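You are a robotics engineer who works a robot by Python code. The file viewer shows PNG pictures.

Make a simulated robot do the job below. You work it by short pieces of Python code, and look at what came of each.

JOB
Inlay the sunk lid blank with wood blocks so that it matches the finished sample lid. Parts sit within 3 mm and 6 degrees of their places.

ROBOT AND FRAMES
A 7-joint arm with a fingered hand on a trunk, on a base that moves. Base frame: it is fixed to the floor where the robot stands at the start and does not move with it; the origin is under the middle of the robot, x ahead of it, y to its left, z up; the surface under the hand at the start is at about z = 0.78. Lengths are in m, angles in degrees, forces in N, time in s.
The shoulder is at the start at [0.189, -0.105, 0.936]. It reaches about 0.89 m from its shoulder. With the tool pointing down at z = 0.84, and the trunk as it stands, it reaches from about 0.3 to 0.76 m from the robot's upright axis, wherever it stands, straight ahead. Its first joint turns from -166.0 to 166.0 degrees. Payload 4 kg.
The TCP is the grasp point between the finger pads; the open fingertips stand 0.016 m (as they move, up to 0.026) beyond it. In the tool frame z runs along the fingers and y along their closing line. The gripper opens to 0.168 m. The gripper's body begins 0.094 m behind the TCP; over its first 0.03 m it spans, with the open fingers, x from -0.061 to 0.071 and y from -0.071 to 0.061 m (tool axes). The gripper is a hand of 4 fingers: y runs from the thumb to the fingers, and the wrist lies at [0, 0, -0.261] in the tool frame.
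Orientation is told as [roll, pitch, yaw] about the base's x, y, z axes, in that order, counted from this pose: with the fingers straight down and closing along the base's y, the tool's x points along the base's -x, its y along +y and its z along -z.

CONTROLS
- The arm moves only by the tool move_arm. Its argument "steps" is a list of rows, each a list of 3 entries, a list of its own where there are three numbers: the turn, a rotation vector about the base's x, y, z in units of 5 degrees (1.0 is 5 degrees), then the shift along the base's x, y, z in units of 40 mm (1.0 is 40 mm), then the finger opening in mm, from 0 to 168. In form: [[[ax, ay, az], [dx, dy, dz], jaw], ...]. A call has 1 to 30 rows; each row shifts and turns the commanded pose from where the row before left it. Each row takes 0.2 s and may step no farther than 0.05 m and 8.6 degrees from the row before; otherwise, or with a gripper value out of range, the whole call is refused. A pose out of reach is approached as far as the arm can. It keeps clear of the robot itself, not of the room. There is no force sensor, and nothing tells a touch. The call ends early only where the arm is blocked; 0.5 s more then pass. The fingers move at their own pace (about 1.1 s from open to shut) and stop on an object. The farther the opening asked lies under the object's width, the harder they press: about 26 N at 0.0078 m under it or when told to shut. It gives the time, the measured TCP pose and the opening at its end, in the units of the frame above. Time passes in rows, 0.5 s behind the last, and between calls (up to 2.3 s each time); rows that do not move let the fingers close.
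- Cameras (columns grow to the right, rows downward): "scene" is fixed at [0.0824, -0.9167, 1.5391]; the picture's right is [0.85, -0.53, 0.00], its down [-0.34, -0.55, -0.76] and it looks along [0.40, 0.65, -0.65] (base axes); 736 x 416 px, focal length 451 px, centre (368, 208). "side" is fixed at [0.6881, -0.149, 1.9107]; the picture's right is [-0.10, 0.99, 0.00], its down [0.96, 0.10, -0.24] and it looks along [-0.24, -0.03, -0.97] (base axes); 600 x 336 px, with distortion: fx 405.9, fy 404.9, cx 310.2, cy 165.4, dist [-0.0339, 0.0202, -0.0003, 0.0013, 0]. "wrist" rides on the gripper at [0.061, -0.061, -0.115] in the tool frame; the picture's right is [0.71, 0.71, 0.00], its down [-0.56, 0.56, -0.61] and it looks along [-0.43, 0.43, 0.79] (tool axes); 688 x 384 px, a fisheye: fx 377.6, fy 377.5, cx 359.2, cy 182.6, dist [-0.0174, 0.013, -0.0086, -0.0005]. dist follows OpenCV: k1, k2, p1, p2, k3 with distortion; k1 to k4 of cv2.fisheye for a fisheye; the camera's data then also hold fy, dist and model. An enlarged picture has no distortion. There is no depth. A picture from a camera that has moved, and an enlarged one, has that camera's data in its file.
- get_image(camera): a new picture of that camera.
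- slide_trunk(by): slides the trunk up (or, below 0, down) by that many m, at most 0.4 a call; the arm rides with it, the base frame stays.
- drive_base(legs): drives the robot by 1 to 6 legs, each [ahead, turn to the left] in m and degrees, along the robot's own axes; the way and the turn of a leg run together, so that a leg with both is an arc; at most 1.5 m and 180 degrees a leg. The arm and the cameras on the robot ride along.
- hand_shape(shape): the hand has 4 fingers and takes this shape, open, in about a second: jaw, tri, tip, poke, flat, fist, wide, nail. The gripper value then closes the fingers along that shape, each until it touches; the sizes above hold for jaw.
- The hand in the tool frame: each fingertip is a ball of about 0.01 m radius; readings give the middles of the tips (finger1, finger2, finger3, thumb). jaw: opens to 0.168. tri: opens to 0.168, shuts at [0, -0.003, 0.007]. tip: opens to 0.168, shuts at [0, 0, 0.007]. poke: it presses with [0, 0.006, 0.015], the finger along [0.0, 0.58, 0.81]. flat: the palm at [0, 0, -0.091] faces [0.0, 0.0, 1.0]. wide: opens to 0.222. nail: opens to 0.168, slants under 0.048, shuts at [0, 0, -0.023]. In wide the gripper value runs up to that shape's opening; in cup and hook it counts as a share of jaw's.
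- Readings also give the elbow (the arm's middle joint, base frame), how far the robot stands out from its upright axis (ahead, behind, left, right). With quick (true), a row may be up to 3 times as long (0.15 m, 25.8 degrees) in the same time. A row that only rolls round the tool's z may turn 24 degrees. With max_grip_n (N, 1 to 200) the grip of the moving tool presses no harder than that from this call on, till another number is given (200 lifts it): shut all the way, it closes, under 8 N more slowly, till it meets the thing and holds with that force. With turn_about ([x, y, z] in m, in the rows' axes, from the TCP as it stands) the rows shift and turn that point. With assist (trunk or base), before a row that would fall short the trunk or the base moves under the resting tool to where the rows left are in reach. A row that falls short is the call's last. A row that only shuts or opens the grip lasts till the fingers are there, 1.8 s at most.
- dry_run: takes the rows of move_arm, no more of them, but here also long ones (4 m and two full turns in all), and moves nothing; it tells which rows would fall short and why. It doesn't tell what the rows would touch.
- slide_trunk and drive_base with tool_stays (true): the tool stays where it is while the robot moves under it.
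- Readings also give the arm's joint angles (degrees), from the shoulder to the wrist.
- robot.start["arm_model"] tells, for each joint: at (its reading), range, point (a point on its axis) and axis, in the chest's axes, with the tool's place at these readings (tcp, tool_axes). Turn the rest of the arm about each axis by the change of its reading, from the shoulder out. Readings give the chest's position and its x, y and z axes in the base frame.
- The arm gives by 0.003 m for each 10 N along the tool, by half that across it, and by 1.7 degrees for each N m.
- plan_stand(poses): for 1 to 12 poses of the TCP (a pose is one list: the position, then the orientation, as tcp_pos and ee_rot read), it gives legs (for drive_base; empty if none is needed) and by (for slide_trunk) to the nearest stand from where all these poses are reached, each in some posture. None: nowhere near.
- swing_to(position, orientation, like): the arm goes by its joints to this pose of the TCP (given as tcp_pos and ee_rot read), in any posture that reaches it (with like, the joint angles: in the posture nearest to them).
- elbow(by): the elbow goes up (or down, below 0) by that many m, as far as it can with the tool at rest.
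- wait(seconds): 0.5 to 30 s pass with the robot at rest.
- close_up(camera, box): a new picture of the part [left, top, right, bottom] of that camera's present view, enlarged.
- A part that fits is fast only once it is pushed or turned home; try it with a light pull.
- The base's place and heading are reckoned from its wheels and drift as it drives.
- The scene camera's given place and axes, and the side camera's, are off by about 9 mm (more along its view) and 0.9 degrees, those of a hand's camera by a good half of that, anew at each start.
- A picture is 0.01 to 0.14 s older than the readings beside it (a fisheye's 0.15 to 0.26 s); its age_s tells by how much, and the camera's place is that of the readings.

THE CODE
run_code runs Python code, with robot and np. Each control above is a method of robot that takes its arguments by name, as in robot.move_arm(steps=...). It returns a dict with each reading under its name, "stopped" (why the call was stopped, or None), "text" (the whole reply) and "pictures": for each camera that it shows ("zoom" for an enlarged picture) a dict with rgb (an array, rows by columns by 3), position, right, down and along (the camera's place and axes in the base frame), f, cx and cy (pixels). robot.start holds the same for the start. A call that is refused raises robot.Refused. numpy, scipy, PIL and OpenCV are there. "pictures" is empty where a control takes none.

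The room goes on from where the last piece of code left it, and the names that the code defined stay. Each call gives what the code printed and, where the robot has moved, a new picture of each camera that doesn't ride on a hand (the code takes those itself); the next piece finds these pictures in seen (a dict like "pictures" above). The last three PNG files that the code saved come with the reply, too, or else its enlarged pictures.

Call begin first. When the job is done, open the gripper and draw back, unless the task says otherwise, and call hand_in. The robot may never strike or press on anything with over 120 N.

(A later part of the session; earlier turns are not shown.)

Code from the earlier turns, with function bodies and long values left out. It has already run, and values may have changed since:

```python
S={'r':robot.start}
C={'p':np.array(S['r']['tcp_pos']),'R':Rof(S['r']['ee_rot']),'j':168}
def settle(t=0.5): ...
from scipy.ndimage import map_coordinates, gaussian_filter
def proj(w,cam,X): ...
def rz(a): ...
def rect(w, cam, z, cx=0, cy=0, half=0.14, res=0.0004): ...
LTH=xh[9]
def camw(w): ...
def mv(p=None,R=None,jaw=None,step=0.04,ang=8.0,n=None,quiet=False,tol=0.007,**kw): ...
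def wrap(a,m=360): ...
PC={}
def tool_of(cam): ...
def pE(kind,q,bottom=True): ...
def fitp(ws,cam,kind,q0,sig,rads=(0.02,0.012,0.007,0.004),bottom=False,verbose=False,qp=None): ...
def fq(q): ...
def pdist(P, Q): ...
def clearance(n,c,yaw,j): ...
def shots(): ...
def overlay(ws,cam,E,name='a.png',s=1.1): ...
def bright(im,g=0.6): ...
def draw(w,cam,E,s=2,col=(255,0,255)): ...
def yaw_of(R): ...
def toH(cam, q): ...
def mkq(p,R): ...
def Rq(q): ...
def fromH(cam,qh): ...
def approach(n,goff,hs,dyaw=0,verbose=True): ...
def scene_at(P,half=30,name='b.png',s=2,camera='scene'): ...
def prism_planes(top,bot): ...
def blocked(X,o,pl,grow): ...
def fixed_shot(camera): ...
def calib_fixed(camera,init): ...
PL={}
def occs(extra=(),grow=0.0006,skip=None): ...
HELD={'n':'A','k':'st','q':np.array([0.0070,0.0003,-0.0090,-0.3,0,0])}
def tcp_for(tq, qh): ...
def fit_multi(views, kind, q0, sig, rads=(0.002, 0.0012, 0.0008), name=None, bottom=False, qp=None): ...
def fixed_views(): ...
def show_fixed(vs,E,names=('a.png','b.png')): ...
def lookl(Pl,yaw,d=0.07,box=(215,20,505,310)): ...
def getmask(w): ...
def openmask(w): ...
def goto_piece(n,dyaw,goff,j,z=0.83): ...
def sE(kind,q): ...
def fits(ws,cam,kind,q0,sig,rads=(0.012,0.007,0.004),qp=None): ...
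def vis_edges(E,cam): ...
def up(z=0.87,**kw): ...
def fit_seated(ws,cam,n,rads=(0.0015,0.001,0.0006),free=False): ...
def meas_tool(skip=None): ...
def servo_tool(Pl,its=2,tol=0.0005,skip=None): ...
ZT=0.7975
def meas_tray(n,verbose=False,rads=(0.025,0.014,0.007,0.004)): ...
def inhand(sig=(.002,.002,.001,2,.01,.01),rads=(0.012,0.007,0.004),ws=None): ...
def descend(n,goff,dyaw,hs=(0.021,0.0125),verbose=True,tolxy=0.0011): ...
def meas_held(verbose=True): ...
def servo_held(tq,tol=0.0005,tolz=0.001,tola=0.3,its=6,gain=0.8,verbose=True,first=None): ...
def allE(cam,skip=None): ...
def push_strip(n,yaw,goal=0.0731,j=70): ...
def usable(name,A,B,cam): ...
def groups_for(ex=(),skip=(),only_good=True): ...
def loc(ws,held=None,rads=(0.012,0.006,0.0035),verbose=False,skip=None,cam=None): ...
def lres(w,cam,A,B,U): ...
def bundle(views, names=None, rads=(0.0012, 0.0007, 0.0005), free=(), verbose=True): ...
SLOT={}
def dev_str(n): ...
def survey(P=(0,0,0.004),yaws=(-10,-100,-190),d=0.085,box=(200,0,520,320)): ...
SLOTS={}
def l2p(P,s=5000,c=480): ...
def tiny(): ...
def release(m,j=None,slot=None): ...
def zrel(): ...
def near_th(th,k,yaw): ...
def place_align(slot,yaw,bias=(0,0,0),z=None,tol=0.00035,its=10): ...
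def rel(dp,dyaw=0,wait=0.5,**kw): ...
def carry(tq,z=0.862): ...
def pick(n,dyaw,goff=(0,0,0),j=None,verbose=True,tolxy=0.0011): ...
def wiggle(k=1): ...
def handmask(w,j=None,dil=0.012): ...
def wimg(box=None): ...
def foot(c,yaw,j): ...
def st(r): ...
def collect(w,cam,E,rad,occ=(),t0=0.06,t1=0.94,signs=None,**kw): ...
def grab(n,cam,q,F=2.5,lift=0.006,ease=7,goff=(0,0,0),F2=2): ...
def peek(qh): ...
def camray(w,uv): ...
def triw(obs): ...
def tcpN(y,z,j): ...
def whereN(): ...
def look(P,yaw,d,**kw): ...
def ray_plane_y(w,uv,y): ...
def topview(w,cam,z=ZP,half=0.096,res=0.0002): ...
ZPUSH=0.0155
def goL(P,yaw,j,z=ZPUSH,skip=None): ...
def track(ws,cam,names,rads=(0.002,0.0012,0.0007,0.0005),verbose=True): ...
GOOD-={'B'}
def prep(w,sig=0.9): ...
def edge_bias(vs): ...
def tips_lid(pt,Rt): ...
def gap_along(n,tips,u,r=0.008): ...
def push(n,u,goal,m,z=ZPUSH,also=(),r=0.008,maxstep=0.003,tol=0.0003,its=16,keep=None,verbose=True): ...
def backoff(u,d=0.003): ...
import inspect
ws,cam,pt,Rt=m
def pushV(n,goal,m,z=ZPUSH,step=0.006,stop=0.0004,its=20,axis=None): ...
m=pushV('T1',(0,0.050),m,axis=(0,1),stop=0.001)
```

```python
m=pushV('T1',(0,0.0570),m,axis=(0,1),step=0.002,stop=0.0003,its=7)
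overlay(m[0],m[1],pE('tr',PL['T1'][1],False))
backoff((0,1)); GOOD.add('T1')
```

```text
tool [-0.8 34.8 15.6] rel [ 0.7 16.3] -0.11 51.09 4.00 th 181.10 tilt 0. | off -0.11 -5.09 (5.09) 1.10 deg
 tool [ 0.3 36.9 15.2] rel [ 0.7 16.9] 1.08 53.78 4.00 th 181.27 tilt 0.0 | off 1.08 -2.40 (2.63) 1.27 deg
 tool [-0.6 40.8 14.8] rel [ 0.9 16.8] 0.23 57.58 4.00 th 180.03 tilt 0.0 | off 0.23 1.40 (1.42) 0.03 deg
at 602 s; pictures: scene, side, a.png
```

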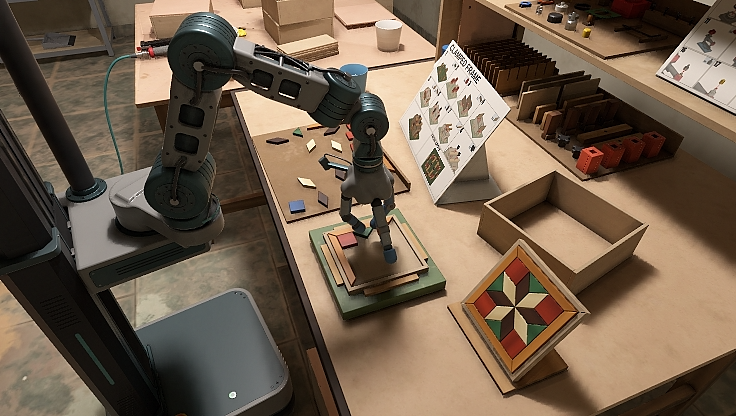

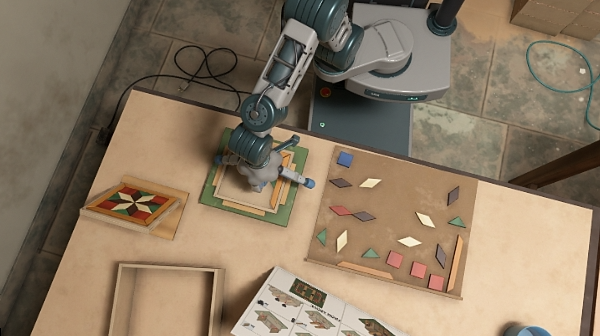

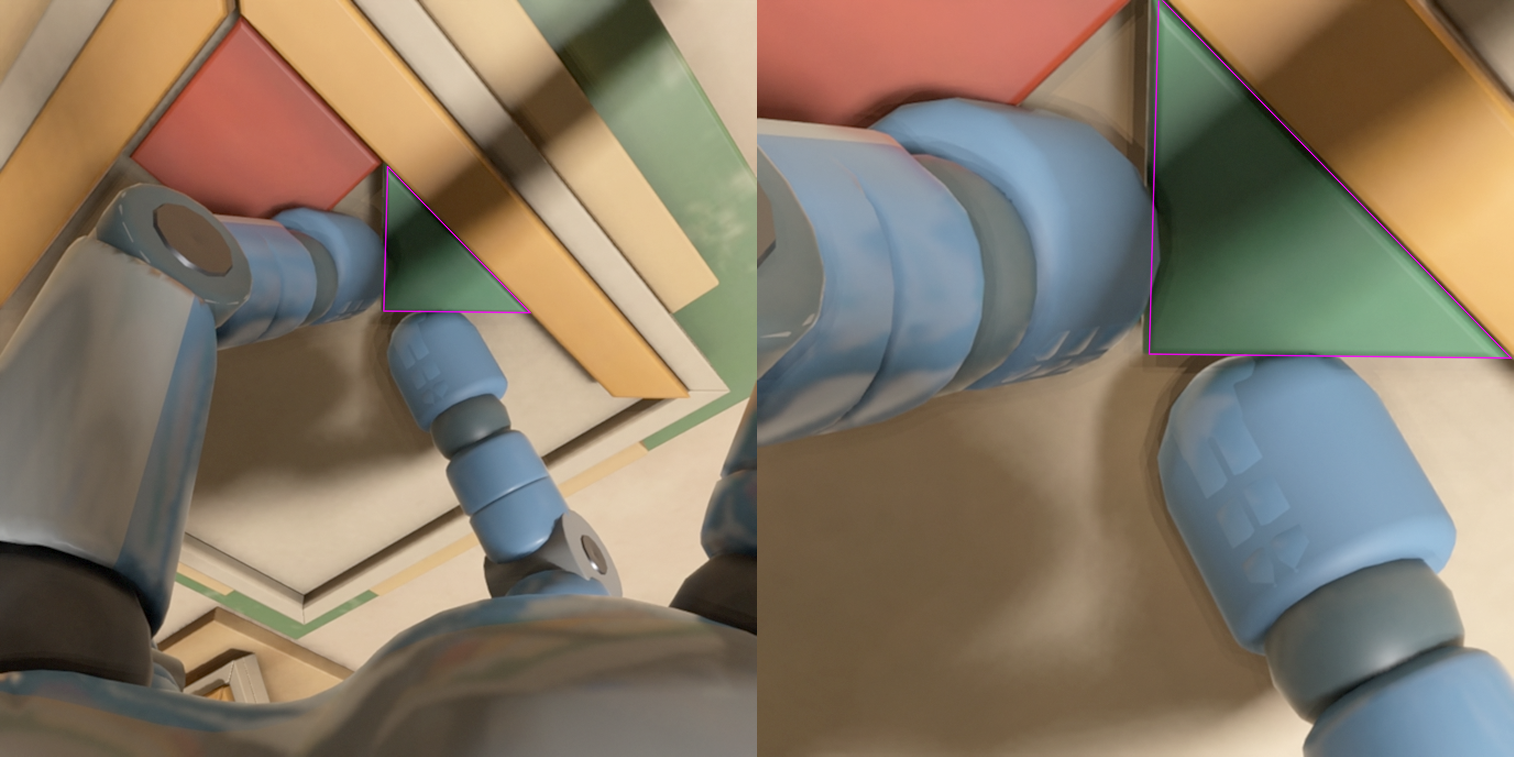

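```python
for n,(k,p) in PC.items():
    if k=='rh' and n!='redr':
        print(n,[(d,clearance(n,p[:2],p[2]+d,34)[0]) for d in (22.5,-22.5)])
    if k=='sq' and n!='blue':
        print(n,[(d,clearance(n,p[:2],p[2]+d,45)[0]) for d in (0,90)])
    if k=='tr':
        c=p[:2]+(rz(p[2])@np.array([0,0.004,0]))[:2]; print(n,clearance(n,c,p[2],31)[:2])
import matplotlib
```

```text
S2 [(0, (np.float64(0.2), 'T2')), (90, (np.float64(-4.4), 'Cs'))]
S3 [(0, (np.float64(-7.8), 'S4')), (90, (np.float64(23.0), 'S4'))]
S4 [(0, (np.float64(-7.1), 'S3')), (90, (np.float64(3.5), 'D4'))]
T2 [(np.float64(4.0), 'Cs'), (np.float64(28.2), 'S2')]
T3 [(np.float64(8.1), 'C4'), (np.float64(53.6), 'redr')]
T4 [(np.float64(3.1), 'Ds'), (np.float64(20.0), 'D3')]
C1 [(22.5, (np.float64(30.9), 'D1')), (-22.5, (np.float64(39.8), 'D1'))]
C2 [(22.5, (np.float64(24.4), 'C3')), (-22.5, (np.float64(28.1), 'C3'))]
C3 [(22.5, (np.float64(14.9), 'S3')), (-22.5, (np.float64(3.7), 'S2'))]
C4 [(22.5, (np.float64(7.5), 'T3')), (-22.5, (np.float64(12.9), 'T3'))]
D1 [(22.5, (np.float64(16.8), 'blue')), (-22.5, (np.float64(14.1), 'blue'))]
D2 [(22.5, (np.float64(20.9), 'redr')), (-22.5, (np.float64(22.2), 'redr'))]
D3 [(22.5, (np.float64(43.8), 'T4')), (-22.5, (np.float64(24.7), 'T4'))]
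D4 [(22.5, (np.float64(4.4), 'Ds')), (-22.5, (np.float64(-3.7), 'Ds'))]
Traceback (most recent call last):
  File "code74", line 8, in <module>
    import matplotlib
ModuleNotFoundError: No module named 'matplotlib'
at 602 s; pictures: none, as the robot has not moved
```

```python
r=robot.close_up(camera='side',box=[300,140,480,310]); im=r['pictures']['zoom']['rgb']
from PIL import Image
Image.fromarray(im).save('a.png')
```

```text
at 602 s; pictures: a.png
```

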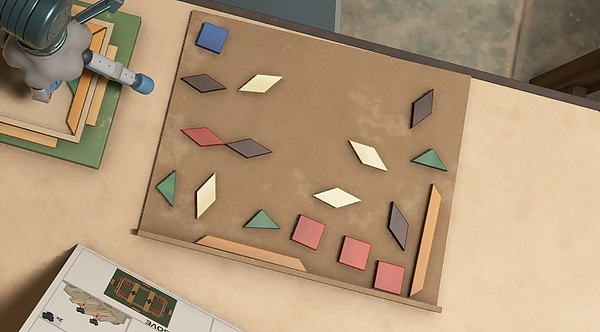

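```python
goto_piece('D4',-157.5,(0,0,0),34,z=0.835)
ws,cam,q,pt,Rt,info=meas_tray('D4'); print(fq(q),info,pt)
w=wimg([100,0,600,384]); cam=camw(w)
a=bright(rect(w,cam,0.7885+0.022,0.66,0.2,0.12,0.0004),0.75)
f=np.array(S['r']['fingertips']); F=pt+f@Rt.T; print(F.round(4))
r=robot.close_up(camera='side',box=[360,200,480,300]); 
Image.fromarray(r['pictures']['zoom']['rgb']).save('b.png'); Image.fromarray(a).save('a.png')
```

```text
clear [(np.float64(4.4), 'Ds'), (np.float64(9.0), 'S3'), (np.float64(21.5), 'S4')] yaw -142.6
621.04 193.37 797.82 th 14.59 tilt -0.00 -0.00 {'n': 141, 'med': 0.18, 'inl': 0.77} [0.62252222 0.19370961 0.83207563]
[[0.7201 0.2704 0.845 ]
 [0.6389 0.1735 0.8246]
 [0.525  0.1168 0.8456]
 [0.6062 0.2145 0.8254]]
at 607 s; pictures: scene, side, b.png, a.png
```

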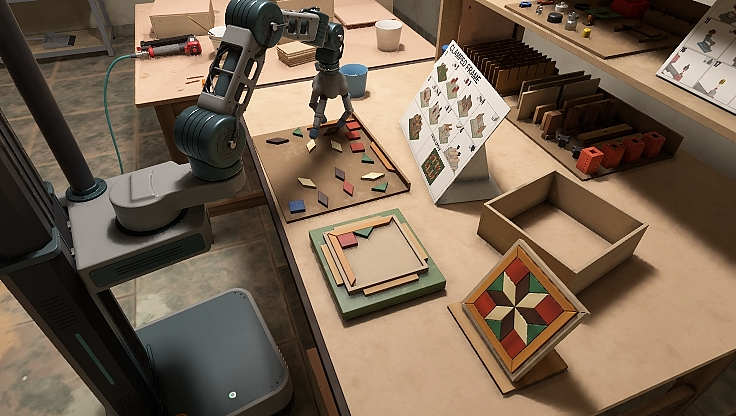

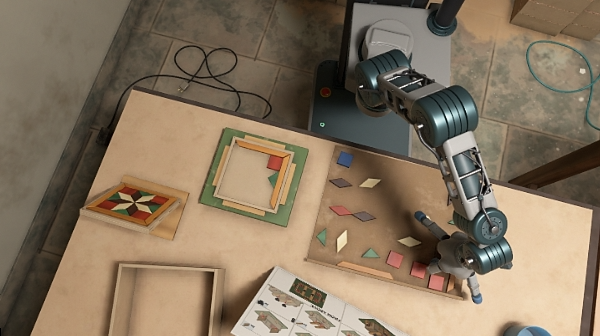

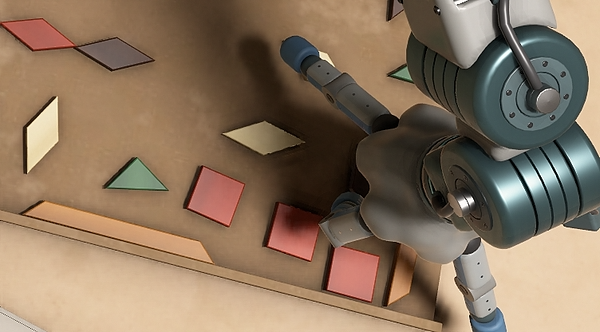

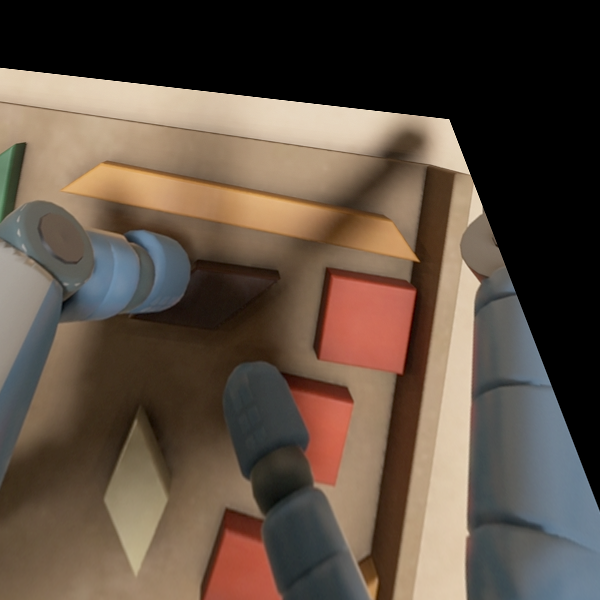

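```python
ws,cam,q=descend('D4',(0,0,0),-157.5); qh,info=grab('D4',cam,q)
ws=wiggle(2)
```

```text
tool in piece [-1.49 -1.67 31.72] -2.57 z 0.8321 cmderr [ 1.4 -0.3 -2.9] 125 0.33
Traceback (most recent call last):
  File "code77", line 1, in <module>
    ws,cam,q=descend('D4',(0,0,0),-157.5); qh,info=grab('D4',cam,q)
             ~~~~~~~^^^^^^^^^^^^^^^^^^^^^
  File "code40", line 11, in descend
    ws,cam,q,pt,Rt,e=one()
                     ~~~^^
  File "code40", line 7, in one
    if info['n']<12 or info['inl']<0.5: overlay(ws,cam,vis_edges(sE(PC[n][0],q),cam)); raise RuntimeError('poor fit')
                                                                                       ^^^^^^^^^^^^^^^^^^^^^^^^^^^^^^
RuntimeError: poor fit
at 607 s; pictures: a.png
```

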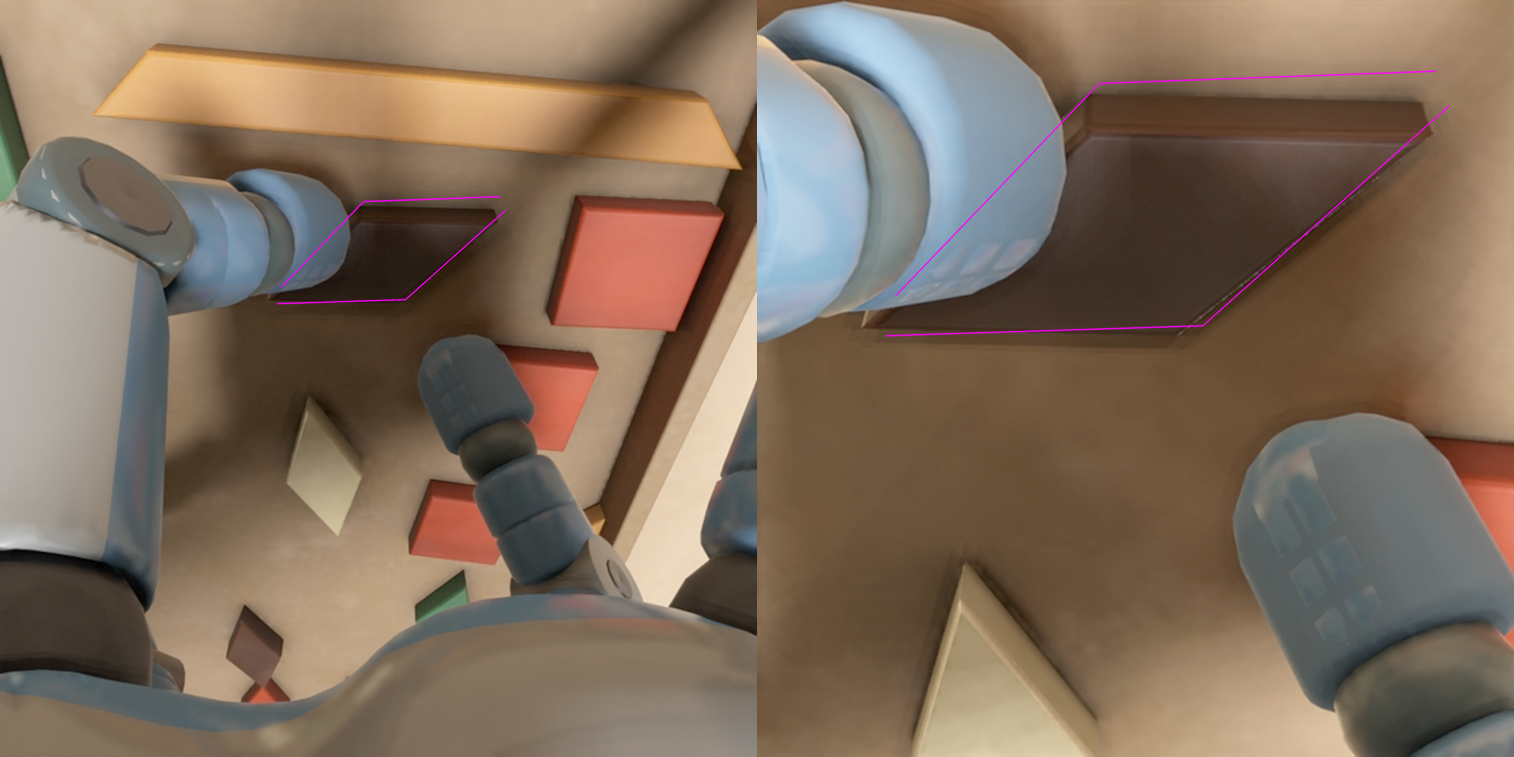

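```python
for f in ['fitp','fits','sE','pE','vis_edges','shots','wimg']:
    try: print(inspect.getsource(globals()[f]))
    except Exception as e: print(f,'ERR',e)
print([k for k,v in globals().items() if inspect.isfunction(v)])
tiny()
```

```text
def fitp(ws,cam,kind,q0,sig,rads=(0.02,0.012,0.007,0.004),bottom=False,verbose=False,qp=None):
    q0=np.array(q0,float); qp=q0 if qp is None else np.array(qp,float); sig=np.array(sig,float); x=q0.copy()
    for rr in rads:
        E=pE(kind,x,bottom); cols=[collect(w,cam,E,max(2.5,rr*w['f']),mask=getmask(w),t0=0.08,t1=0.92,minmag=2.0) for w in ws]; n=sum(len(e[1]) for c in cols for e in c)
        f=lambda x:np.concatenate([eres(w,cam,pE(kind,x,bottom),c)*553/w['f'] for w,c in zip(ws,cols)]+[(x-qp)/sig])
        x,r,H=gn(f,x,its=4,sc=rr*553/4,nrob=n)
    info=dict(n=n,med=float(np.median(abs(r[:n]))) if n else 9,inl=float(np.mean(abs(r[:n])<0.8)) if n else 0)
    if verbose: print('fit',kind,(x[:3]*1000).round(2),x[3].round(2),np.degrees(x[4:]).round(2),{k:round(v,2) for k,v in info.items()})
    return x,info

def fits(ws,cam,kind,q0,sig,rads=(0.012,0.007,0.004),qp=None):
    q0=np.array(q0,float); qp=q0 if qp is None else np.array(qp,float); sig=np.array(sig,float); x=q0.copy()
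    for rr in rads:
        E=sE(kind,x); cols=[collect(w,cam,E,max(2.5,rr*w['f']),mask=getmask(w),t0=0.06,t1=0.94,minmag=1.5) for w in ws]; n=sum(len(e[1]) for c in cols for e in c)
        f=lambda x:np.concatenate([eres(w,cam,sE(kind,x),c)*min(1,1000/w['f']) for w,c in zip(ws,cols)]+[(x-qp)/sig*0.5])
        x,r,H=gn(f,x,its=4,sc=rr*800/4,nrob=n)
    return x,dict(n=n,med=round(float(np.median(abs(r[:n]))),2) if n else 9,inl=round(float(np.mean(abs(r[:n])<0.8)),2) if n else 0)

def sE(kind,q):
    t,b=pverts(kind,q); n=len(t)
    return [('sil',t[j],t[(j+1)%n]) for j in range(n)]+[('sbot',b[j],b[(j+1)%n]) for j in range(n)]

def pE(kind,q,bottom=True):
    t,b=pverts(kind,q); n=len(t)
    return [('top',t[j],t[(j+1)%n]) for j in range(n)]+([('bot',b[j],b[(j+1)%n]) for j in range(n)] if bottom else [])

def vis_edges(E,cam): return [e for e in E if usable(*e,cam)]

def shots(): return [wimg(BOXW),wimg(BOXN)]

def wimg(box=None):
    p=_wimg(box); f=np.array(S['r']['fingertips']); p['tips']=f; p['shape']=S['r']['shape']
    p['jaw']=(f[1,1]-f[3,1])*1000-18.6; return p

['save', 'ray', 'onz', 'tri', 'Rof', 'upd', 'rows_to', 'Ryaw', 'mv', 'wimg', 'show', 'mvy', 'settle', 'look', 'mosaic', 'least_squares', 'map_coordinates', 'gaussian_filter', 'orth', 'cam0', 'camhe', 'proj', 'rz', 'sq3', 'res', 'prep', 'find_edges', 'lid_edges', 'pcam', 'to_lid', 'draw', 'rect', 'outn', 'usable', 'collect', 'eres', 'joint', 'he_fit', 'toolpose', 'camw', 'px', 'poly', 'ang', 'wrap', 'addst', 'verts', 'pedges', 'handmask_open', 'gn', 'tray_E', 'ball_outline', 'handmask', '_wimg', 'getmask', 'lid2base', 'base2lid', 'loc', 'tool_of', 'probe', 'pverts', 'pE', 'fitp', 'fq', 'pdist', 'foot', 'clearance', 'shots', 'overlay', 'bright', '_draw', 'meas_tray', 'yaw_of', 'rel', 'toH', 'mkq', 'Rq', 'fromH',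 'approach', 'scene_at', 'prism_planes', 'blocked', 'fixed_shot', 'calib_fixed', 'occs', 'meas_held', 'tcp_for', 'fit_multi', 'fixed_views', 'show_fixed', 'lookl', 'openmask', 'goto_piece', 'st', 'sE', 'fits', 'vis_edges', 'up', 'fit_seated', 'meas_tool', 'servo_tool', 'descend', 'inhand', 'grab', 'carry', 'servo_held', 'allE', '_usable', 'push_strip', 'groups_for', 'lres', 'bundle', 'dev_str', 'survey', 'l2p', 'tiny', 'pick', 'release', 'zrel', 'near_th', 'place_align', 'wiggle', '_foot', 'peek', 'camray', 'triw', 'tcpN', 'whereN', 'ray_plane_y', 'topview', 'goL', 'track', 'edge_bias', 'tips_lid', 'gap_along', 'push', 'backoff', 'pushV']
at 607 s; pictures: a.png
```

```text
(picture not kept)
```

```python
tiny()
```

```text
at 607 s; pictures: a.png
```

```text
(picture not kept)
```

```python
def gradim(w,sig):
    key=('gr',round(sig,2))
    if key not in w:
        s=np.sqrt(w['rgb'].astype(np.float32)+4)*16
        w[key]=(np.stack([gaussian_filter(s[...,c],sig,order=(0,1)) for c in range(3)],-1),np.stack([gaussian_filter(s[...,c],sig,order=(1,0)) for c in range(3)],-1))
    return w[key]
def coarse(ws,cam,kind,q0,rng=0.003,da=4,st_=0.0003,dst=0.7,occ=(),prior=0.04):
    q0=np.array(q0,float); xs=np.arange(-rng,rng+1e-9,st_); D=np.array([[a,b,0] for a in xs for b in xs]); best=None; tt=np.linspace(0.08,0.92,16)
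    for dth in np.arange(-da,da+1e-9,dst):
        q=q0.copy(); q[3]+=dth; E=vis_edges(sE(kind,q),cam); tot=np.zeros(len(D)); cnt=0
        for w in ws:
            mpp=np.linalg.norm(q[:3]-cam[0])/w['f']; sig=max(1.0,0.00022/mpp); gx,gy=gradim(w,round(sig,1)); mk=getmask(w); H,W=mk.shape
            for nm,A,B in E:
                X=A+(B-A)*tt[:,None]; X0=X-np.r_[0,0,0]; P0=proj(w,cam,X); d=P0[-1]-P0[0]; d/=np.linalg.norm(d); nr=np.array([-d[1],d[0]])
                ok=np.ones(len(X),bool)
                for pl,grow in occ: ok&=~blocked(X,cam[0],pl,grow)
                P=proj(w,cam,(X[None]+D[:,None]).reshape(-1,3)); u=np.clip(np.round(P[:,0]).astype(int),0,W-1); v=np.clip(np.round(P[:,1]).astype(int),0,H-1)
                val=((P[:,0]>2)&(P[:,0]<W-3)&(P[:,1]>2)&(P[:,1]<H-3)&(mk[v,u]>0)).reshape(len(D),-1)&ok
                g=(gx[v,u]*nr[0]+gy[v,u]*nr[1]).reshape(len(D),-1,3)*sig
                gm=np.linalg.norm((g*val[...,None]).sum(1),axis=1)/np.maximum(val.sum(1),1)
                tot+=np.sqrt(gm)*val.sum(1)/len(tt)
        tot=tot*np.exp(-prior*((np.linalg.norm(D,axis=1)/rng)**2+(dth/max(da,1e-6))**2)); i=np.argmax(tot)
        if best is None or tot[i]>best[0]: qq=q.copy(); qq[:3]+=D[i]; best=(tot[i],qq)
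    return best[1],best[0]
def meas_tray(n,verbose=False,rng=0.004):
    ws=shots(); cam=camw(ws[0]); k,p=PC[n]
    q,sc=coarse(ws,cam,k,[p[0],p[1],ZT,p[2],0,0],rng=rng,da=3.5 if k!='st' else 1.5,dst=0.7 if k!='st' else 0.25)
    q,info=fits(ws,cam,k,q,[.003,.003,.0005,2,1e-4,1e-4],rads=(0.005,0.004),qp=[q[0],q[1],ZT,q[3],0,0])
    pt,Rt=tool_of(cam); return ws,cam,q,pt,Rt,info
PC['D4'][1]=np.array([0.62104,0.19337,14.6])
import time; t0=time.time()
ws,cam,q,pt,Rt,info=meas_tray('D4'); print(fq(q),info,time.time()-t0); overlay(ws,cam,vis_edges(sE('rh',q),cam))
```

```text
620.33 193.45 797.80 th 14.62 tilt -0.00 -0.00 {'n': 140, 'med': 0.2, 'inl': 0.86} 5.152419090270996
at 607 s; pictures: a.png
```

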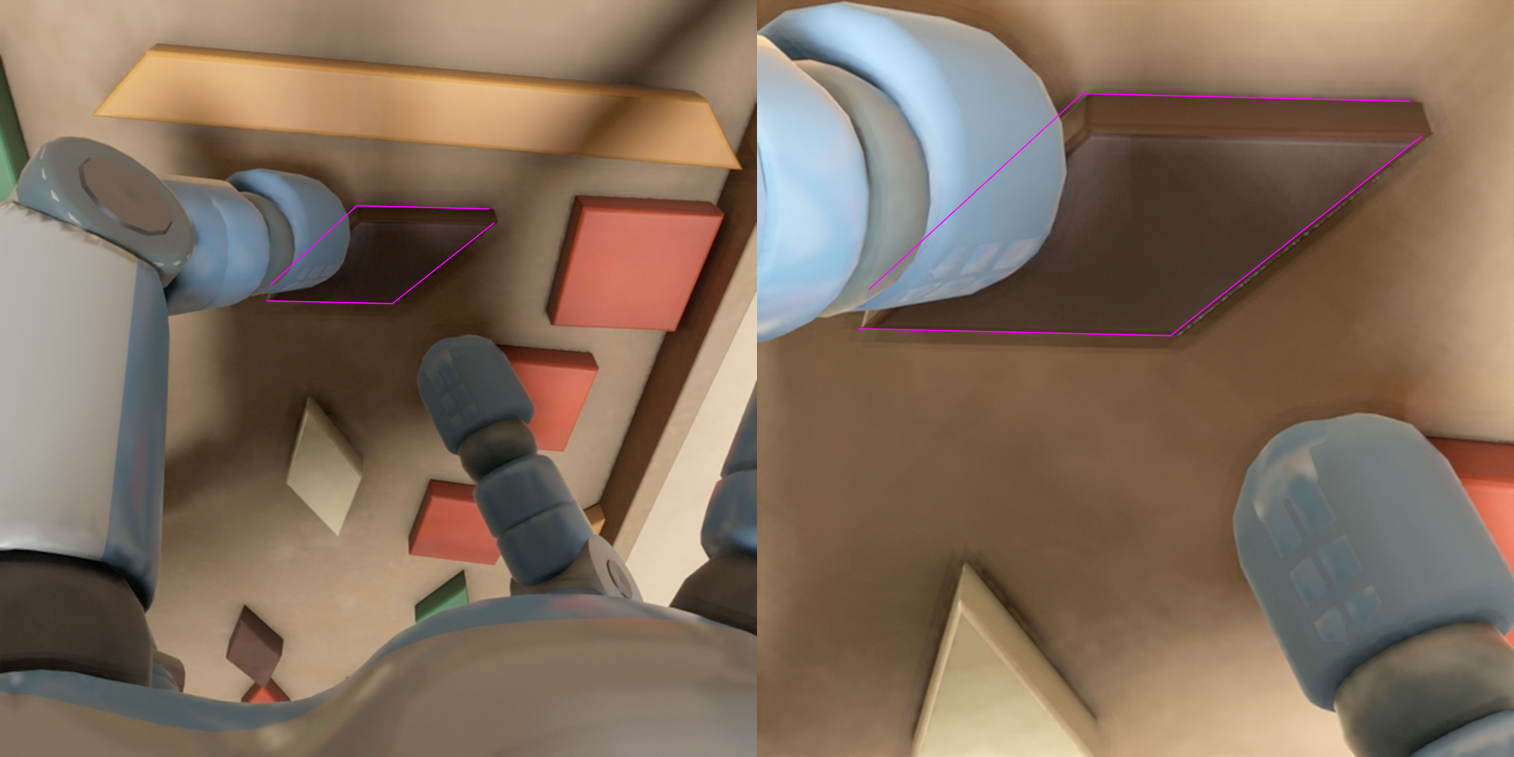

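```python
PC['D4'][1]=np.array([q[0],q[1],q[3]])
ws,cam,q=descend('D4',(0,0,0),-157.5); qh,info=grab('D4',cam,q)
ws=wiggle(2)
```

```text
tool in piece [ 2.16 -0.27 34.31] 1.05 z 0.8321 cmderr [ 1.4 -0.3 -2.9] 139 0.85
 tool in piece [-0.    0.45 21.39] 0.07 z 0.8194 cmderr [ 1.5  1.2 -2.3] 150 0.89
 tool in piece [-4.63  1.91 14.38] -0.18 z 0.8121 cmderr [ 0.4  1.1 -0.7] 152 0.86
 tool in piece [-3.21  1.33 11.67] -0.19 z 0.8088 cmderr [ 0.2  0.7 -2.1] 140 0.81
 tool in piece [-0.35 -0.08 13.04] -0.06 z 0.8109 cmderr [-0.4  1.  -0.8] 125 0.91
 tool in piece [ 1.78  0.24 10.84] -1.01 z 0.8077 cmderr [0.2 0.9 1.2] 148 0.63
 shut t 613.4 w 19.2 f2 23.1 7.8 th -18.9 7.2 f1 124.1 -13.0 f3 -124.2 -13.4 z 0.8085
 ease t 615.8 w 20.1 f2 21.8 7.5 th -18.9 7.2 f1 113.7 -5.4 f3 -113.9 -4.6 z 0.8085
 lift t 617.2 w 20.6 f2 21.8 7.5 th -18.9 7.2 f1 114.7 -5.3 f3 -116.6 -6.4 z 0.8125
 in hand 3.39 1.27 -9.43 th 154.89 tilt 0.63 -0.24 {'n': 117, 'med': 0.13, 'inl': 0.98}
t 621.2 w 20.6 f2 21.8 7.5 th -18.9 7.2 f1 114.7 -5.3 f3 -118.8 -8.6 z 0.8124 3.37 1.29 -9.50 th 154.83 tilt 0.74 -0.39 {'n': 117, 'med': 0.13, 'inl': 0.98}
t 625.1 w 20.6 f2 21.8 7.5 th -18.9 7.2 f1 114.7 -5.3 f3 -118.8 -8.6 z 0.8134 3.36 1.30 -9.56 th 154.82 tilt 0.82 -0.41 {'n': 116, 'med': 0.13, 'inl': 0.98}
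at 625 s; pictures: scene, side, a.png
```

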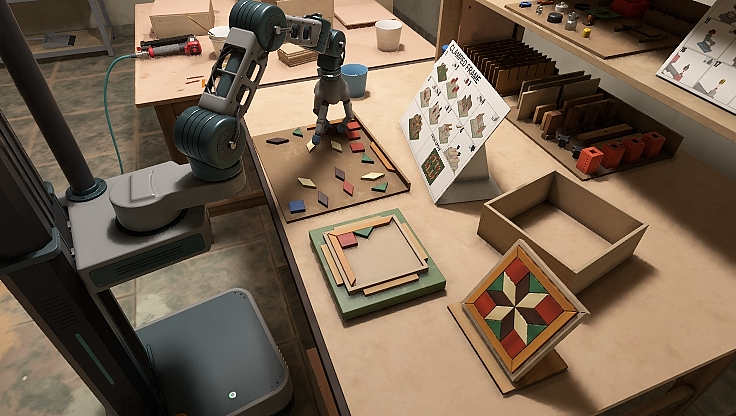

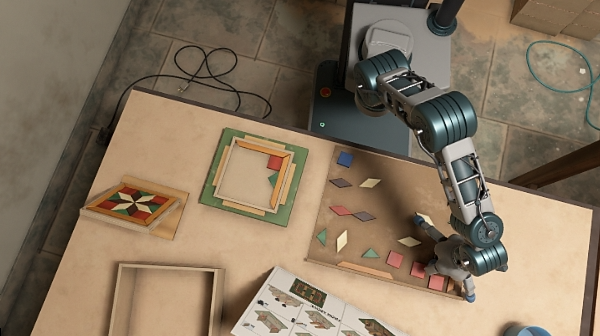

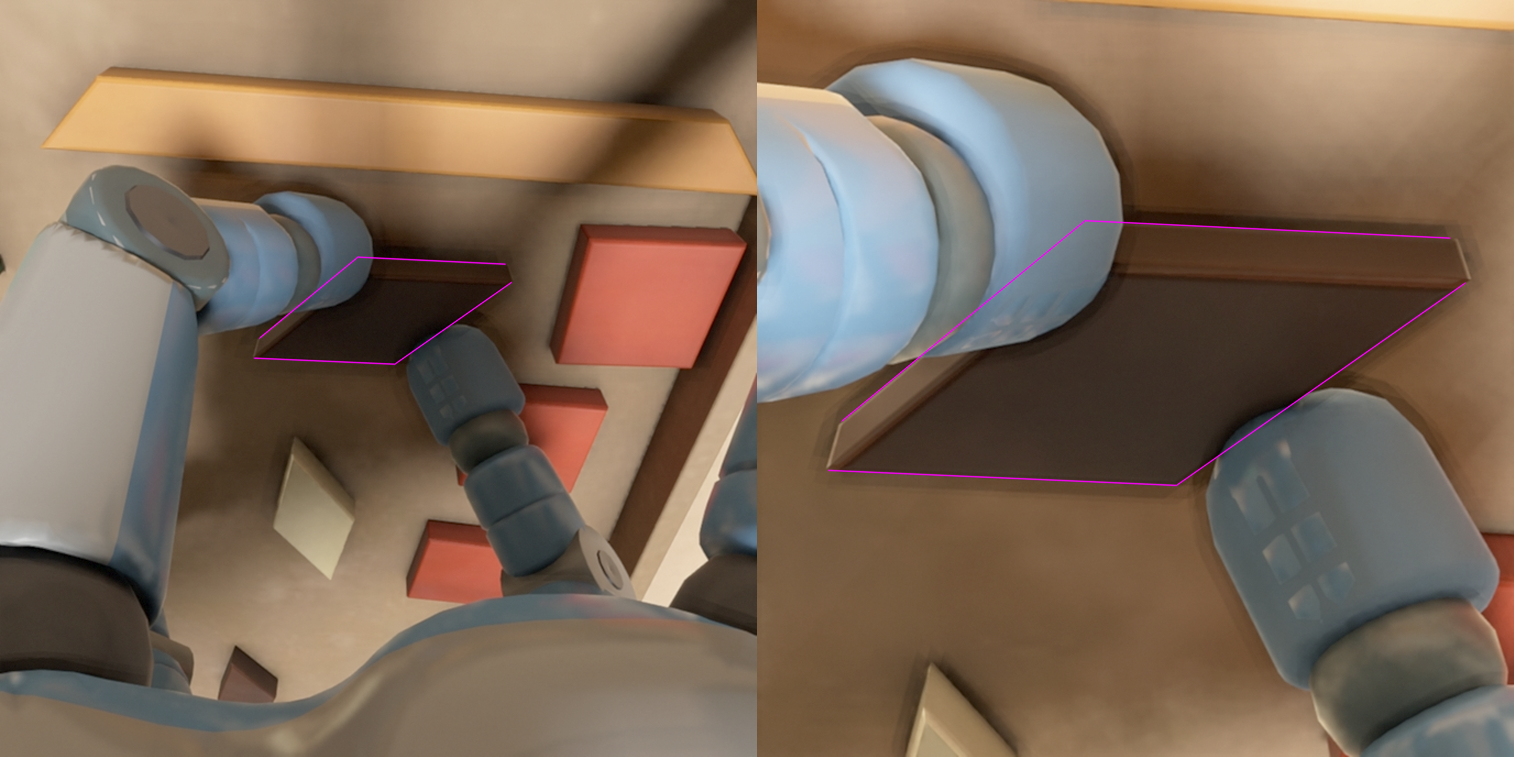

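```python
def putback(j=34):
    n=HELD['n']; ws,qh,info=inhand(); cam=camw(ws[0]); q=fromH(cam,qh); print('held',fq(q))
    rel([0,0,ZT+0.0003-q[2]],step=0.002); ws,qh,info=inhand(); cam=camw(ws[0]); q=fromH(cam,qh); print('down',fq(q),st(S['r']))
    mv(jaw=j,n=1,quiet=True); settle(); PC[n][1]=np.array([q[0],q[1],q[3]]); HELD.clear()
def meas_tray(n,verbose=False,rng=0.004):
    ws=shots(); cam=camw(ws[0]); k,p=PC[n]
    q,sc=coarse(ws,cam,k,[p[0],p[1],ZT,p[2],0,0],rng=rng,da=(3.5 if rng>0.002 else 1.4) if k!='st' else 1.5,dst=0.7 if k!='st' else 0.25,prior=0.04 if rng>0.002 else 0.1)
    q,info=fits(ws,cam,k,q,[.003,.003,.0005,2,1e-4,1e-4],rads=(0.005,0.004),qp=[q[0],q[1],ZT,q[3],0,0])
    pt,Rt=tool_of(cam); return ws,cam,q,pt,Rt,info
putback()
ws,cam,q,pt,Rt,info=meas_tray('D4',rng=0.0018); print(fq(q),info,pt,(rz(q[3]).T@(pt-q[:3])*1000).round(2)); overlay(ws,cam,vis_edges(sE('rh',q),cam))
```

```text
held 623.70 190.08 804.12 th 12.08 tilt -0.91 -0.17
down 623.96 191.72 799.22 th 12.65 tilt 0.89 -0.39 t 626.8 w 20.6 f2 21.8 7.5 th -18.9 7.2 f1 114.7 -5.3 f3 -118.8 -8.6 z 0.8078
623.51 191.37 798.40 th 12.48 tilt 0.00 0.00 {'n': 143, 'med': 0.25, 'inl': 0.79} [0.62544282 0.19444378 0.80718278] [2.55 2.58 8.78]
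at 629 s; pictures: scene, side, a.png
```

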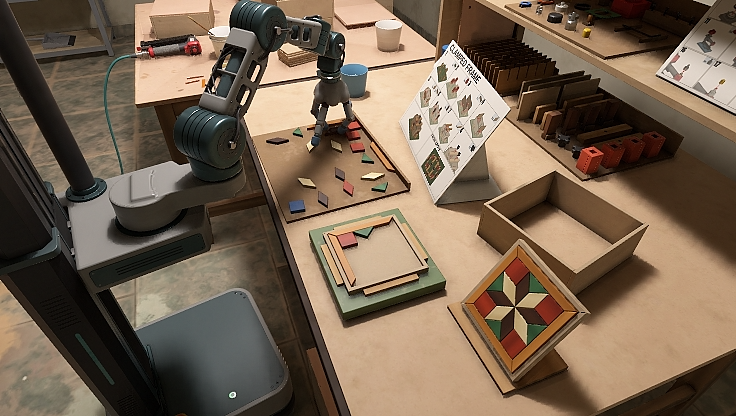

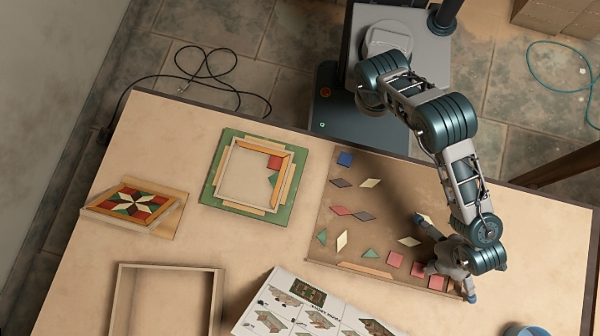

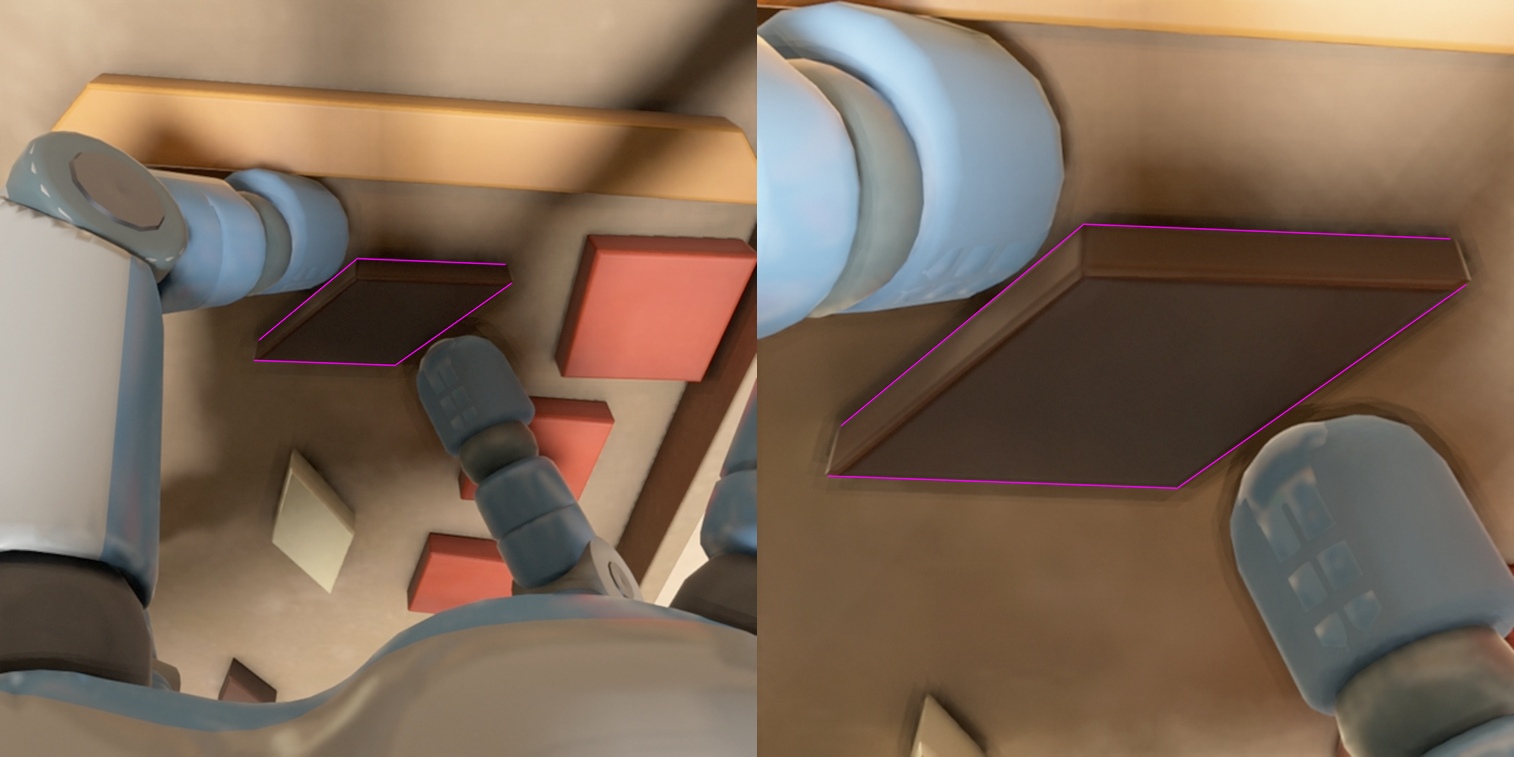

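```python
def descend(n,goff,dyaw,hs=(0.021,0.0125),verbose=True,tolxy=0.0011,rng0=0.004,hz=0.0076):
    goff=np.array(goff,float); first=[True]
    def one():
        old=PC[n][1].copy()
        ws,cam,q,pt,Rt,info=meas_tray(n,rng=rng0 if first[0] else 0.0018); first[0]=False
        PC[n][1]=np.array([q[0],q[1],q[3]]); e=rz(q[3]).T@(pt-q[:3])
        if verbose: print(' tool in piece',((e-goff)*1000).round(2),round(wrap(yaw_of(Rt)-q[3]-dyaw,180),2),'z %.4f'%pt[2],'cmderr',((pt-C['p'])*1000).round(1),'jump',((PC[n][1]-old)*[1000,1000,1]).round(1),info['n'],info['inl'])
        if info['n']<12 or info['inl']<0.5: overlay(ws,cam,vis_edges(sE(PC[n][0],q),cam)); raise RuntimeError('poor fit')
        return ws,cam,q,pt,Rt,e
    def go(h,g=1.0):
        tgt=q[:3]+rz(q[3])@goff+[0,0,h]; rel((tgt-pt)*[g,g,1],wrap(q[3]+dyaw-yaw_of(Rt)),step=0.006)
    ws,cam,q,pt,Rt,e=one()
    for h in hs:
        go(h,0.7); ws,cam,q,pt,Rt,e=one()
        for i in range(2):
            if np.abs((e-goff)[:2]).max()>tolxy: go(h,0.6); ws,cam,q,pt,Rt,e=one()
    go(hz,0.5); ws,cam,q,pt,Rt,e=one()
    if e[2]>0.0091: rel([0,0,-(e[2]-0.0080)],step=0.002); ws,cam,q,pt,Rt,e=one()
    return ws,cam,q
PC['D4'][1]=np.array([q[0],q[1],q[3]])
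rel([0,0,0.003],step=0.002)
ws,cam,q=descend('D4',(0,0,0),-157.5,hs=(0.0125,),rng0=0.0018); qh,info=grab('D4',cam,q)
ws=wiggle(2)
```

```text
tool in piece [ 2.03  3.27 11.98] 2.22 z 0.8103 cmderr [-0.5  2.1 -1.5] jump [-0.4 -0.   0.1] 151 0.85
 tool in piece [ 0.53  0.55 12.53] -0.15 z 0.8115 cmderr [ 0.1  2.  -0.8] jump [ 0.5  0.4 -0.1] 155 0.86
 tool in piece [1.58 1.24 9.75] -0.31 z 0.8073 cmderr [ 0.5  3.1 -0. ] jump [-0.6 -0.2  0.5] 159 0.87
 tool in piece [1.64 1.22 9.28] -0.32 z 0.8068 cmderr [0.5 3.  1.2] jump [-0.1 -0.1  0. ] 156 0.83
 shut t 634.1 w 22.2 f2 21.0 7.3 th -22.1 7.1 f1 124.2 -13.3 f3 -124.9 -13.0 z 0.8069
 ease t 637.1 w 23.5 f2 21.5 6.0 th -20.9 7.2 f1 114.7 -4.8 f3 -113.4 -3.5 z 0.8063
 lift t 638.4 w 22.9 f2 21.5 6.0 th -20.9 7.2 f1 115.1 -4.7 f3 -115.2 -5.0 z 0.8121
 in hand 1.09 -0.37 -8.64 th 156.99 tilt 0.04 -0.05 {'n': 124, 'med': 0.16, 'inl': 0.94}
t 642.4 w 22.9 f2 21.5 6.0 th -20.9 7.2 f1 115.1 -4.7 f3 -115.2 -5.0 z 0.8127 1.21 -0.41 -8.80 th 157.09 tilt 0.29 -0.10 {'n': 124, 'med': 0.14, 'inl': 0.94}
t 646.3 w 22.9 f2 21.5 6.0 th -20.9 7.2 f1 115.1 -4.7 f3 -115.2 -5.0 z 0.8139 1.22 -0.42 -8.86 th 157.07 tilt 0.42 -0.19 {'n': 127, 'med': 0.1, 'inl': 0.96}
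at 646 s; pictures: scene, side, a.png
```

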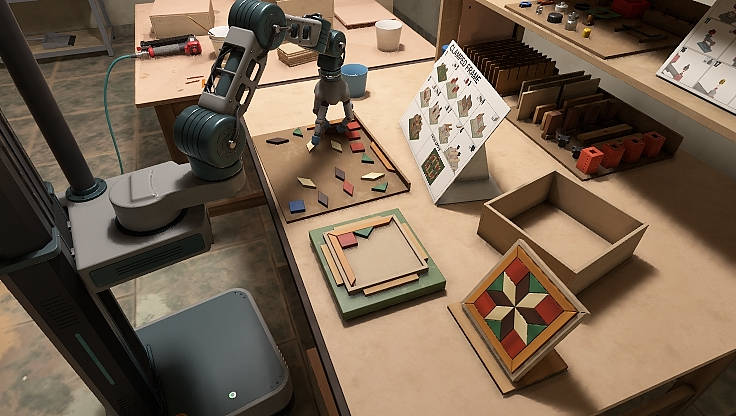

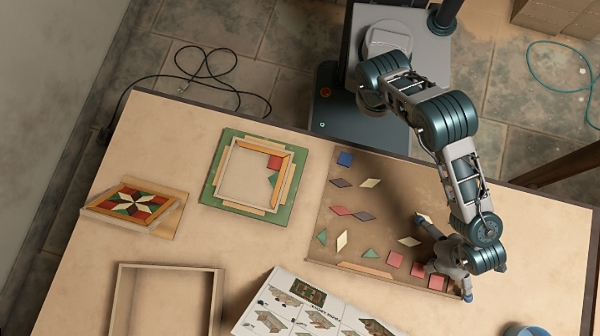

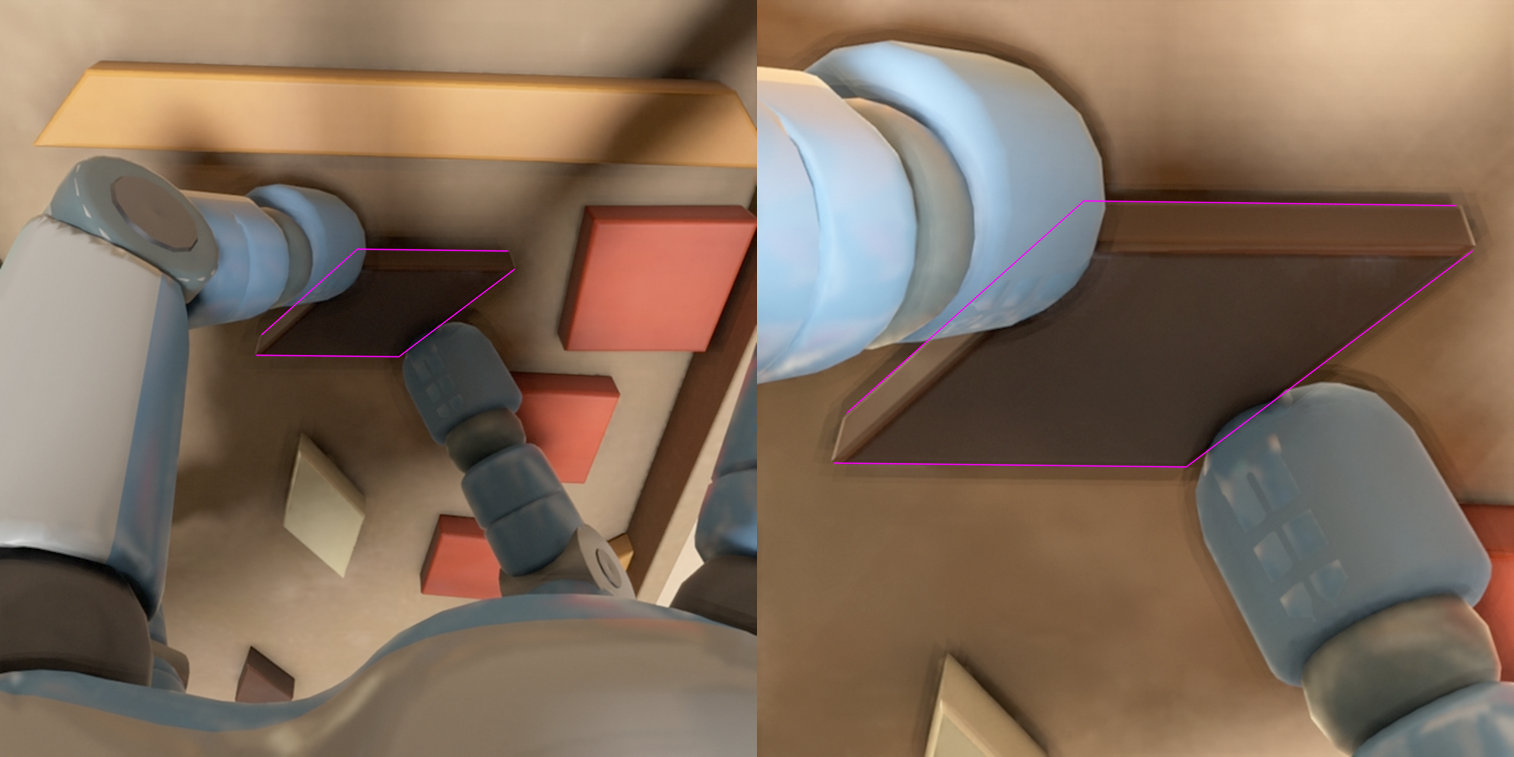

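```python
m,ok=place_align('d1',-54,bias=(0.2,0.3,0))
```

```text
yaw -54.3 t 652.3 w 22.9 f2 21.5 6.0 th -20.9 7.2 f1 115.1 -4.7 f3 -115.2 -5.0 z 0.8604 [68.9, -45.3, 14.8, 111.2, 0.4, 53.8, -59.9]
 lid -10.57 32.03 19.74 th 113.30 tilt 0.83 -0.41 | hand 1.78 0.14 -9.84 157.6 128 0.87
 lid -13.49 33.44 20.69 th 112.77 tilt 1.46 -0.91 | hand 1.64 0.02 -9.63 157.7 129 0.96
 lid -14.01 32.40 15.20 th 112.17 tilt 1.24 -0.92 | hand 1.60 0.07 -9.68 157.5 130 0.9
 lid -13.62 33.15 17.55 th 112.51 tilt 1.09 -0.52 | hand 1.60 -0.20 -9.32 157.4 127 0.85
 lid -13.76 33.01 17.72 th 112.58 tilt 1.18 -0.35 | hand 1.60 -0.25 -9.24 157.5 127 0.87
 lid -13.05 32.85 15.33 th 112.85 tilt 1.19 -0.07 | hand 1.76 0.19 -9.84 157.7 130 0.83
 lid -12.92 32.98 16.06 th 112.22 tilt 0.97 -0.46 | hand 1.66 0.19 -9.84 157.5 130 0.86
 lid -13.06 32.92 16.00 th 112.53 tilt 0.95 -0.78 | hand 1.65 0.14 -9.80 157.4 129 0.86
aligned True {'n': 306, 'med': 0.24, 'inl': 0.74, 'dx': array([-1.39, -0.29,  0.15,  1.96,  1.19,  0.64])}
at 661 s; pictures: scene, side, a.png
```

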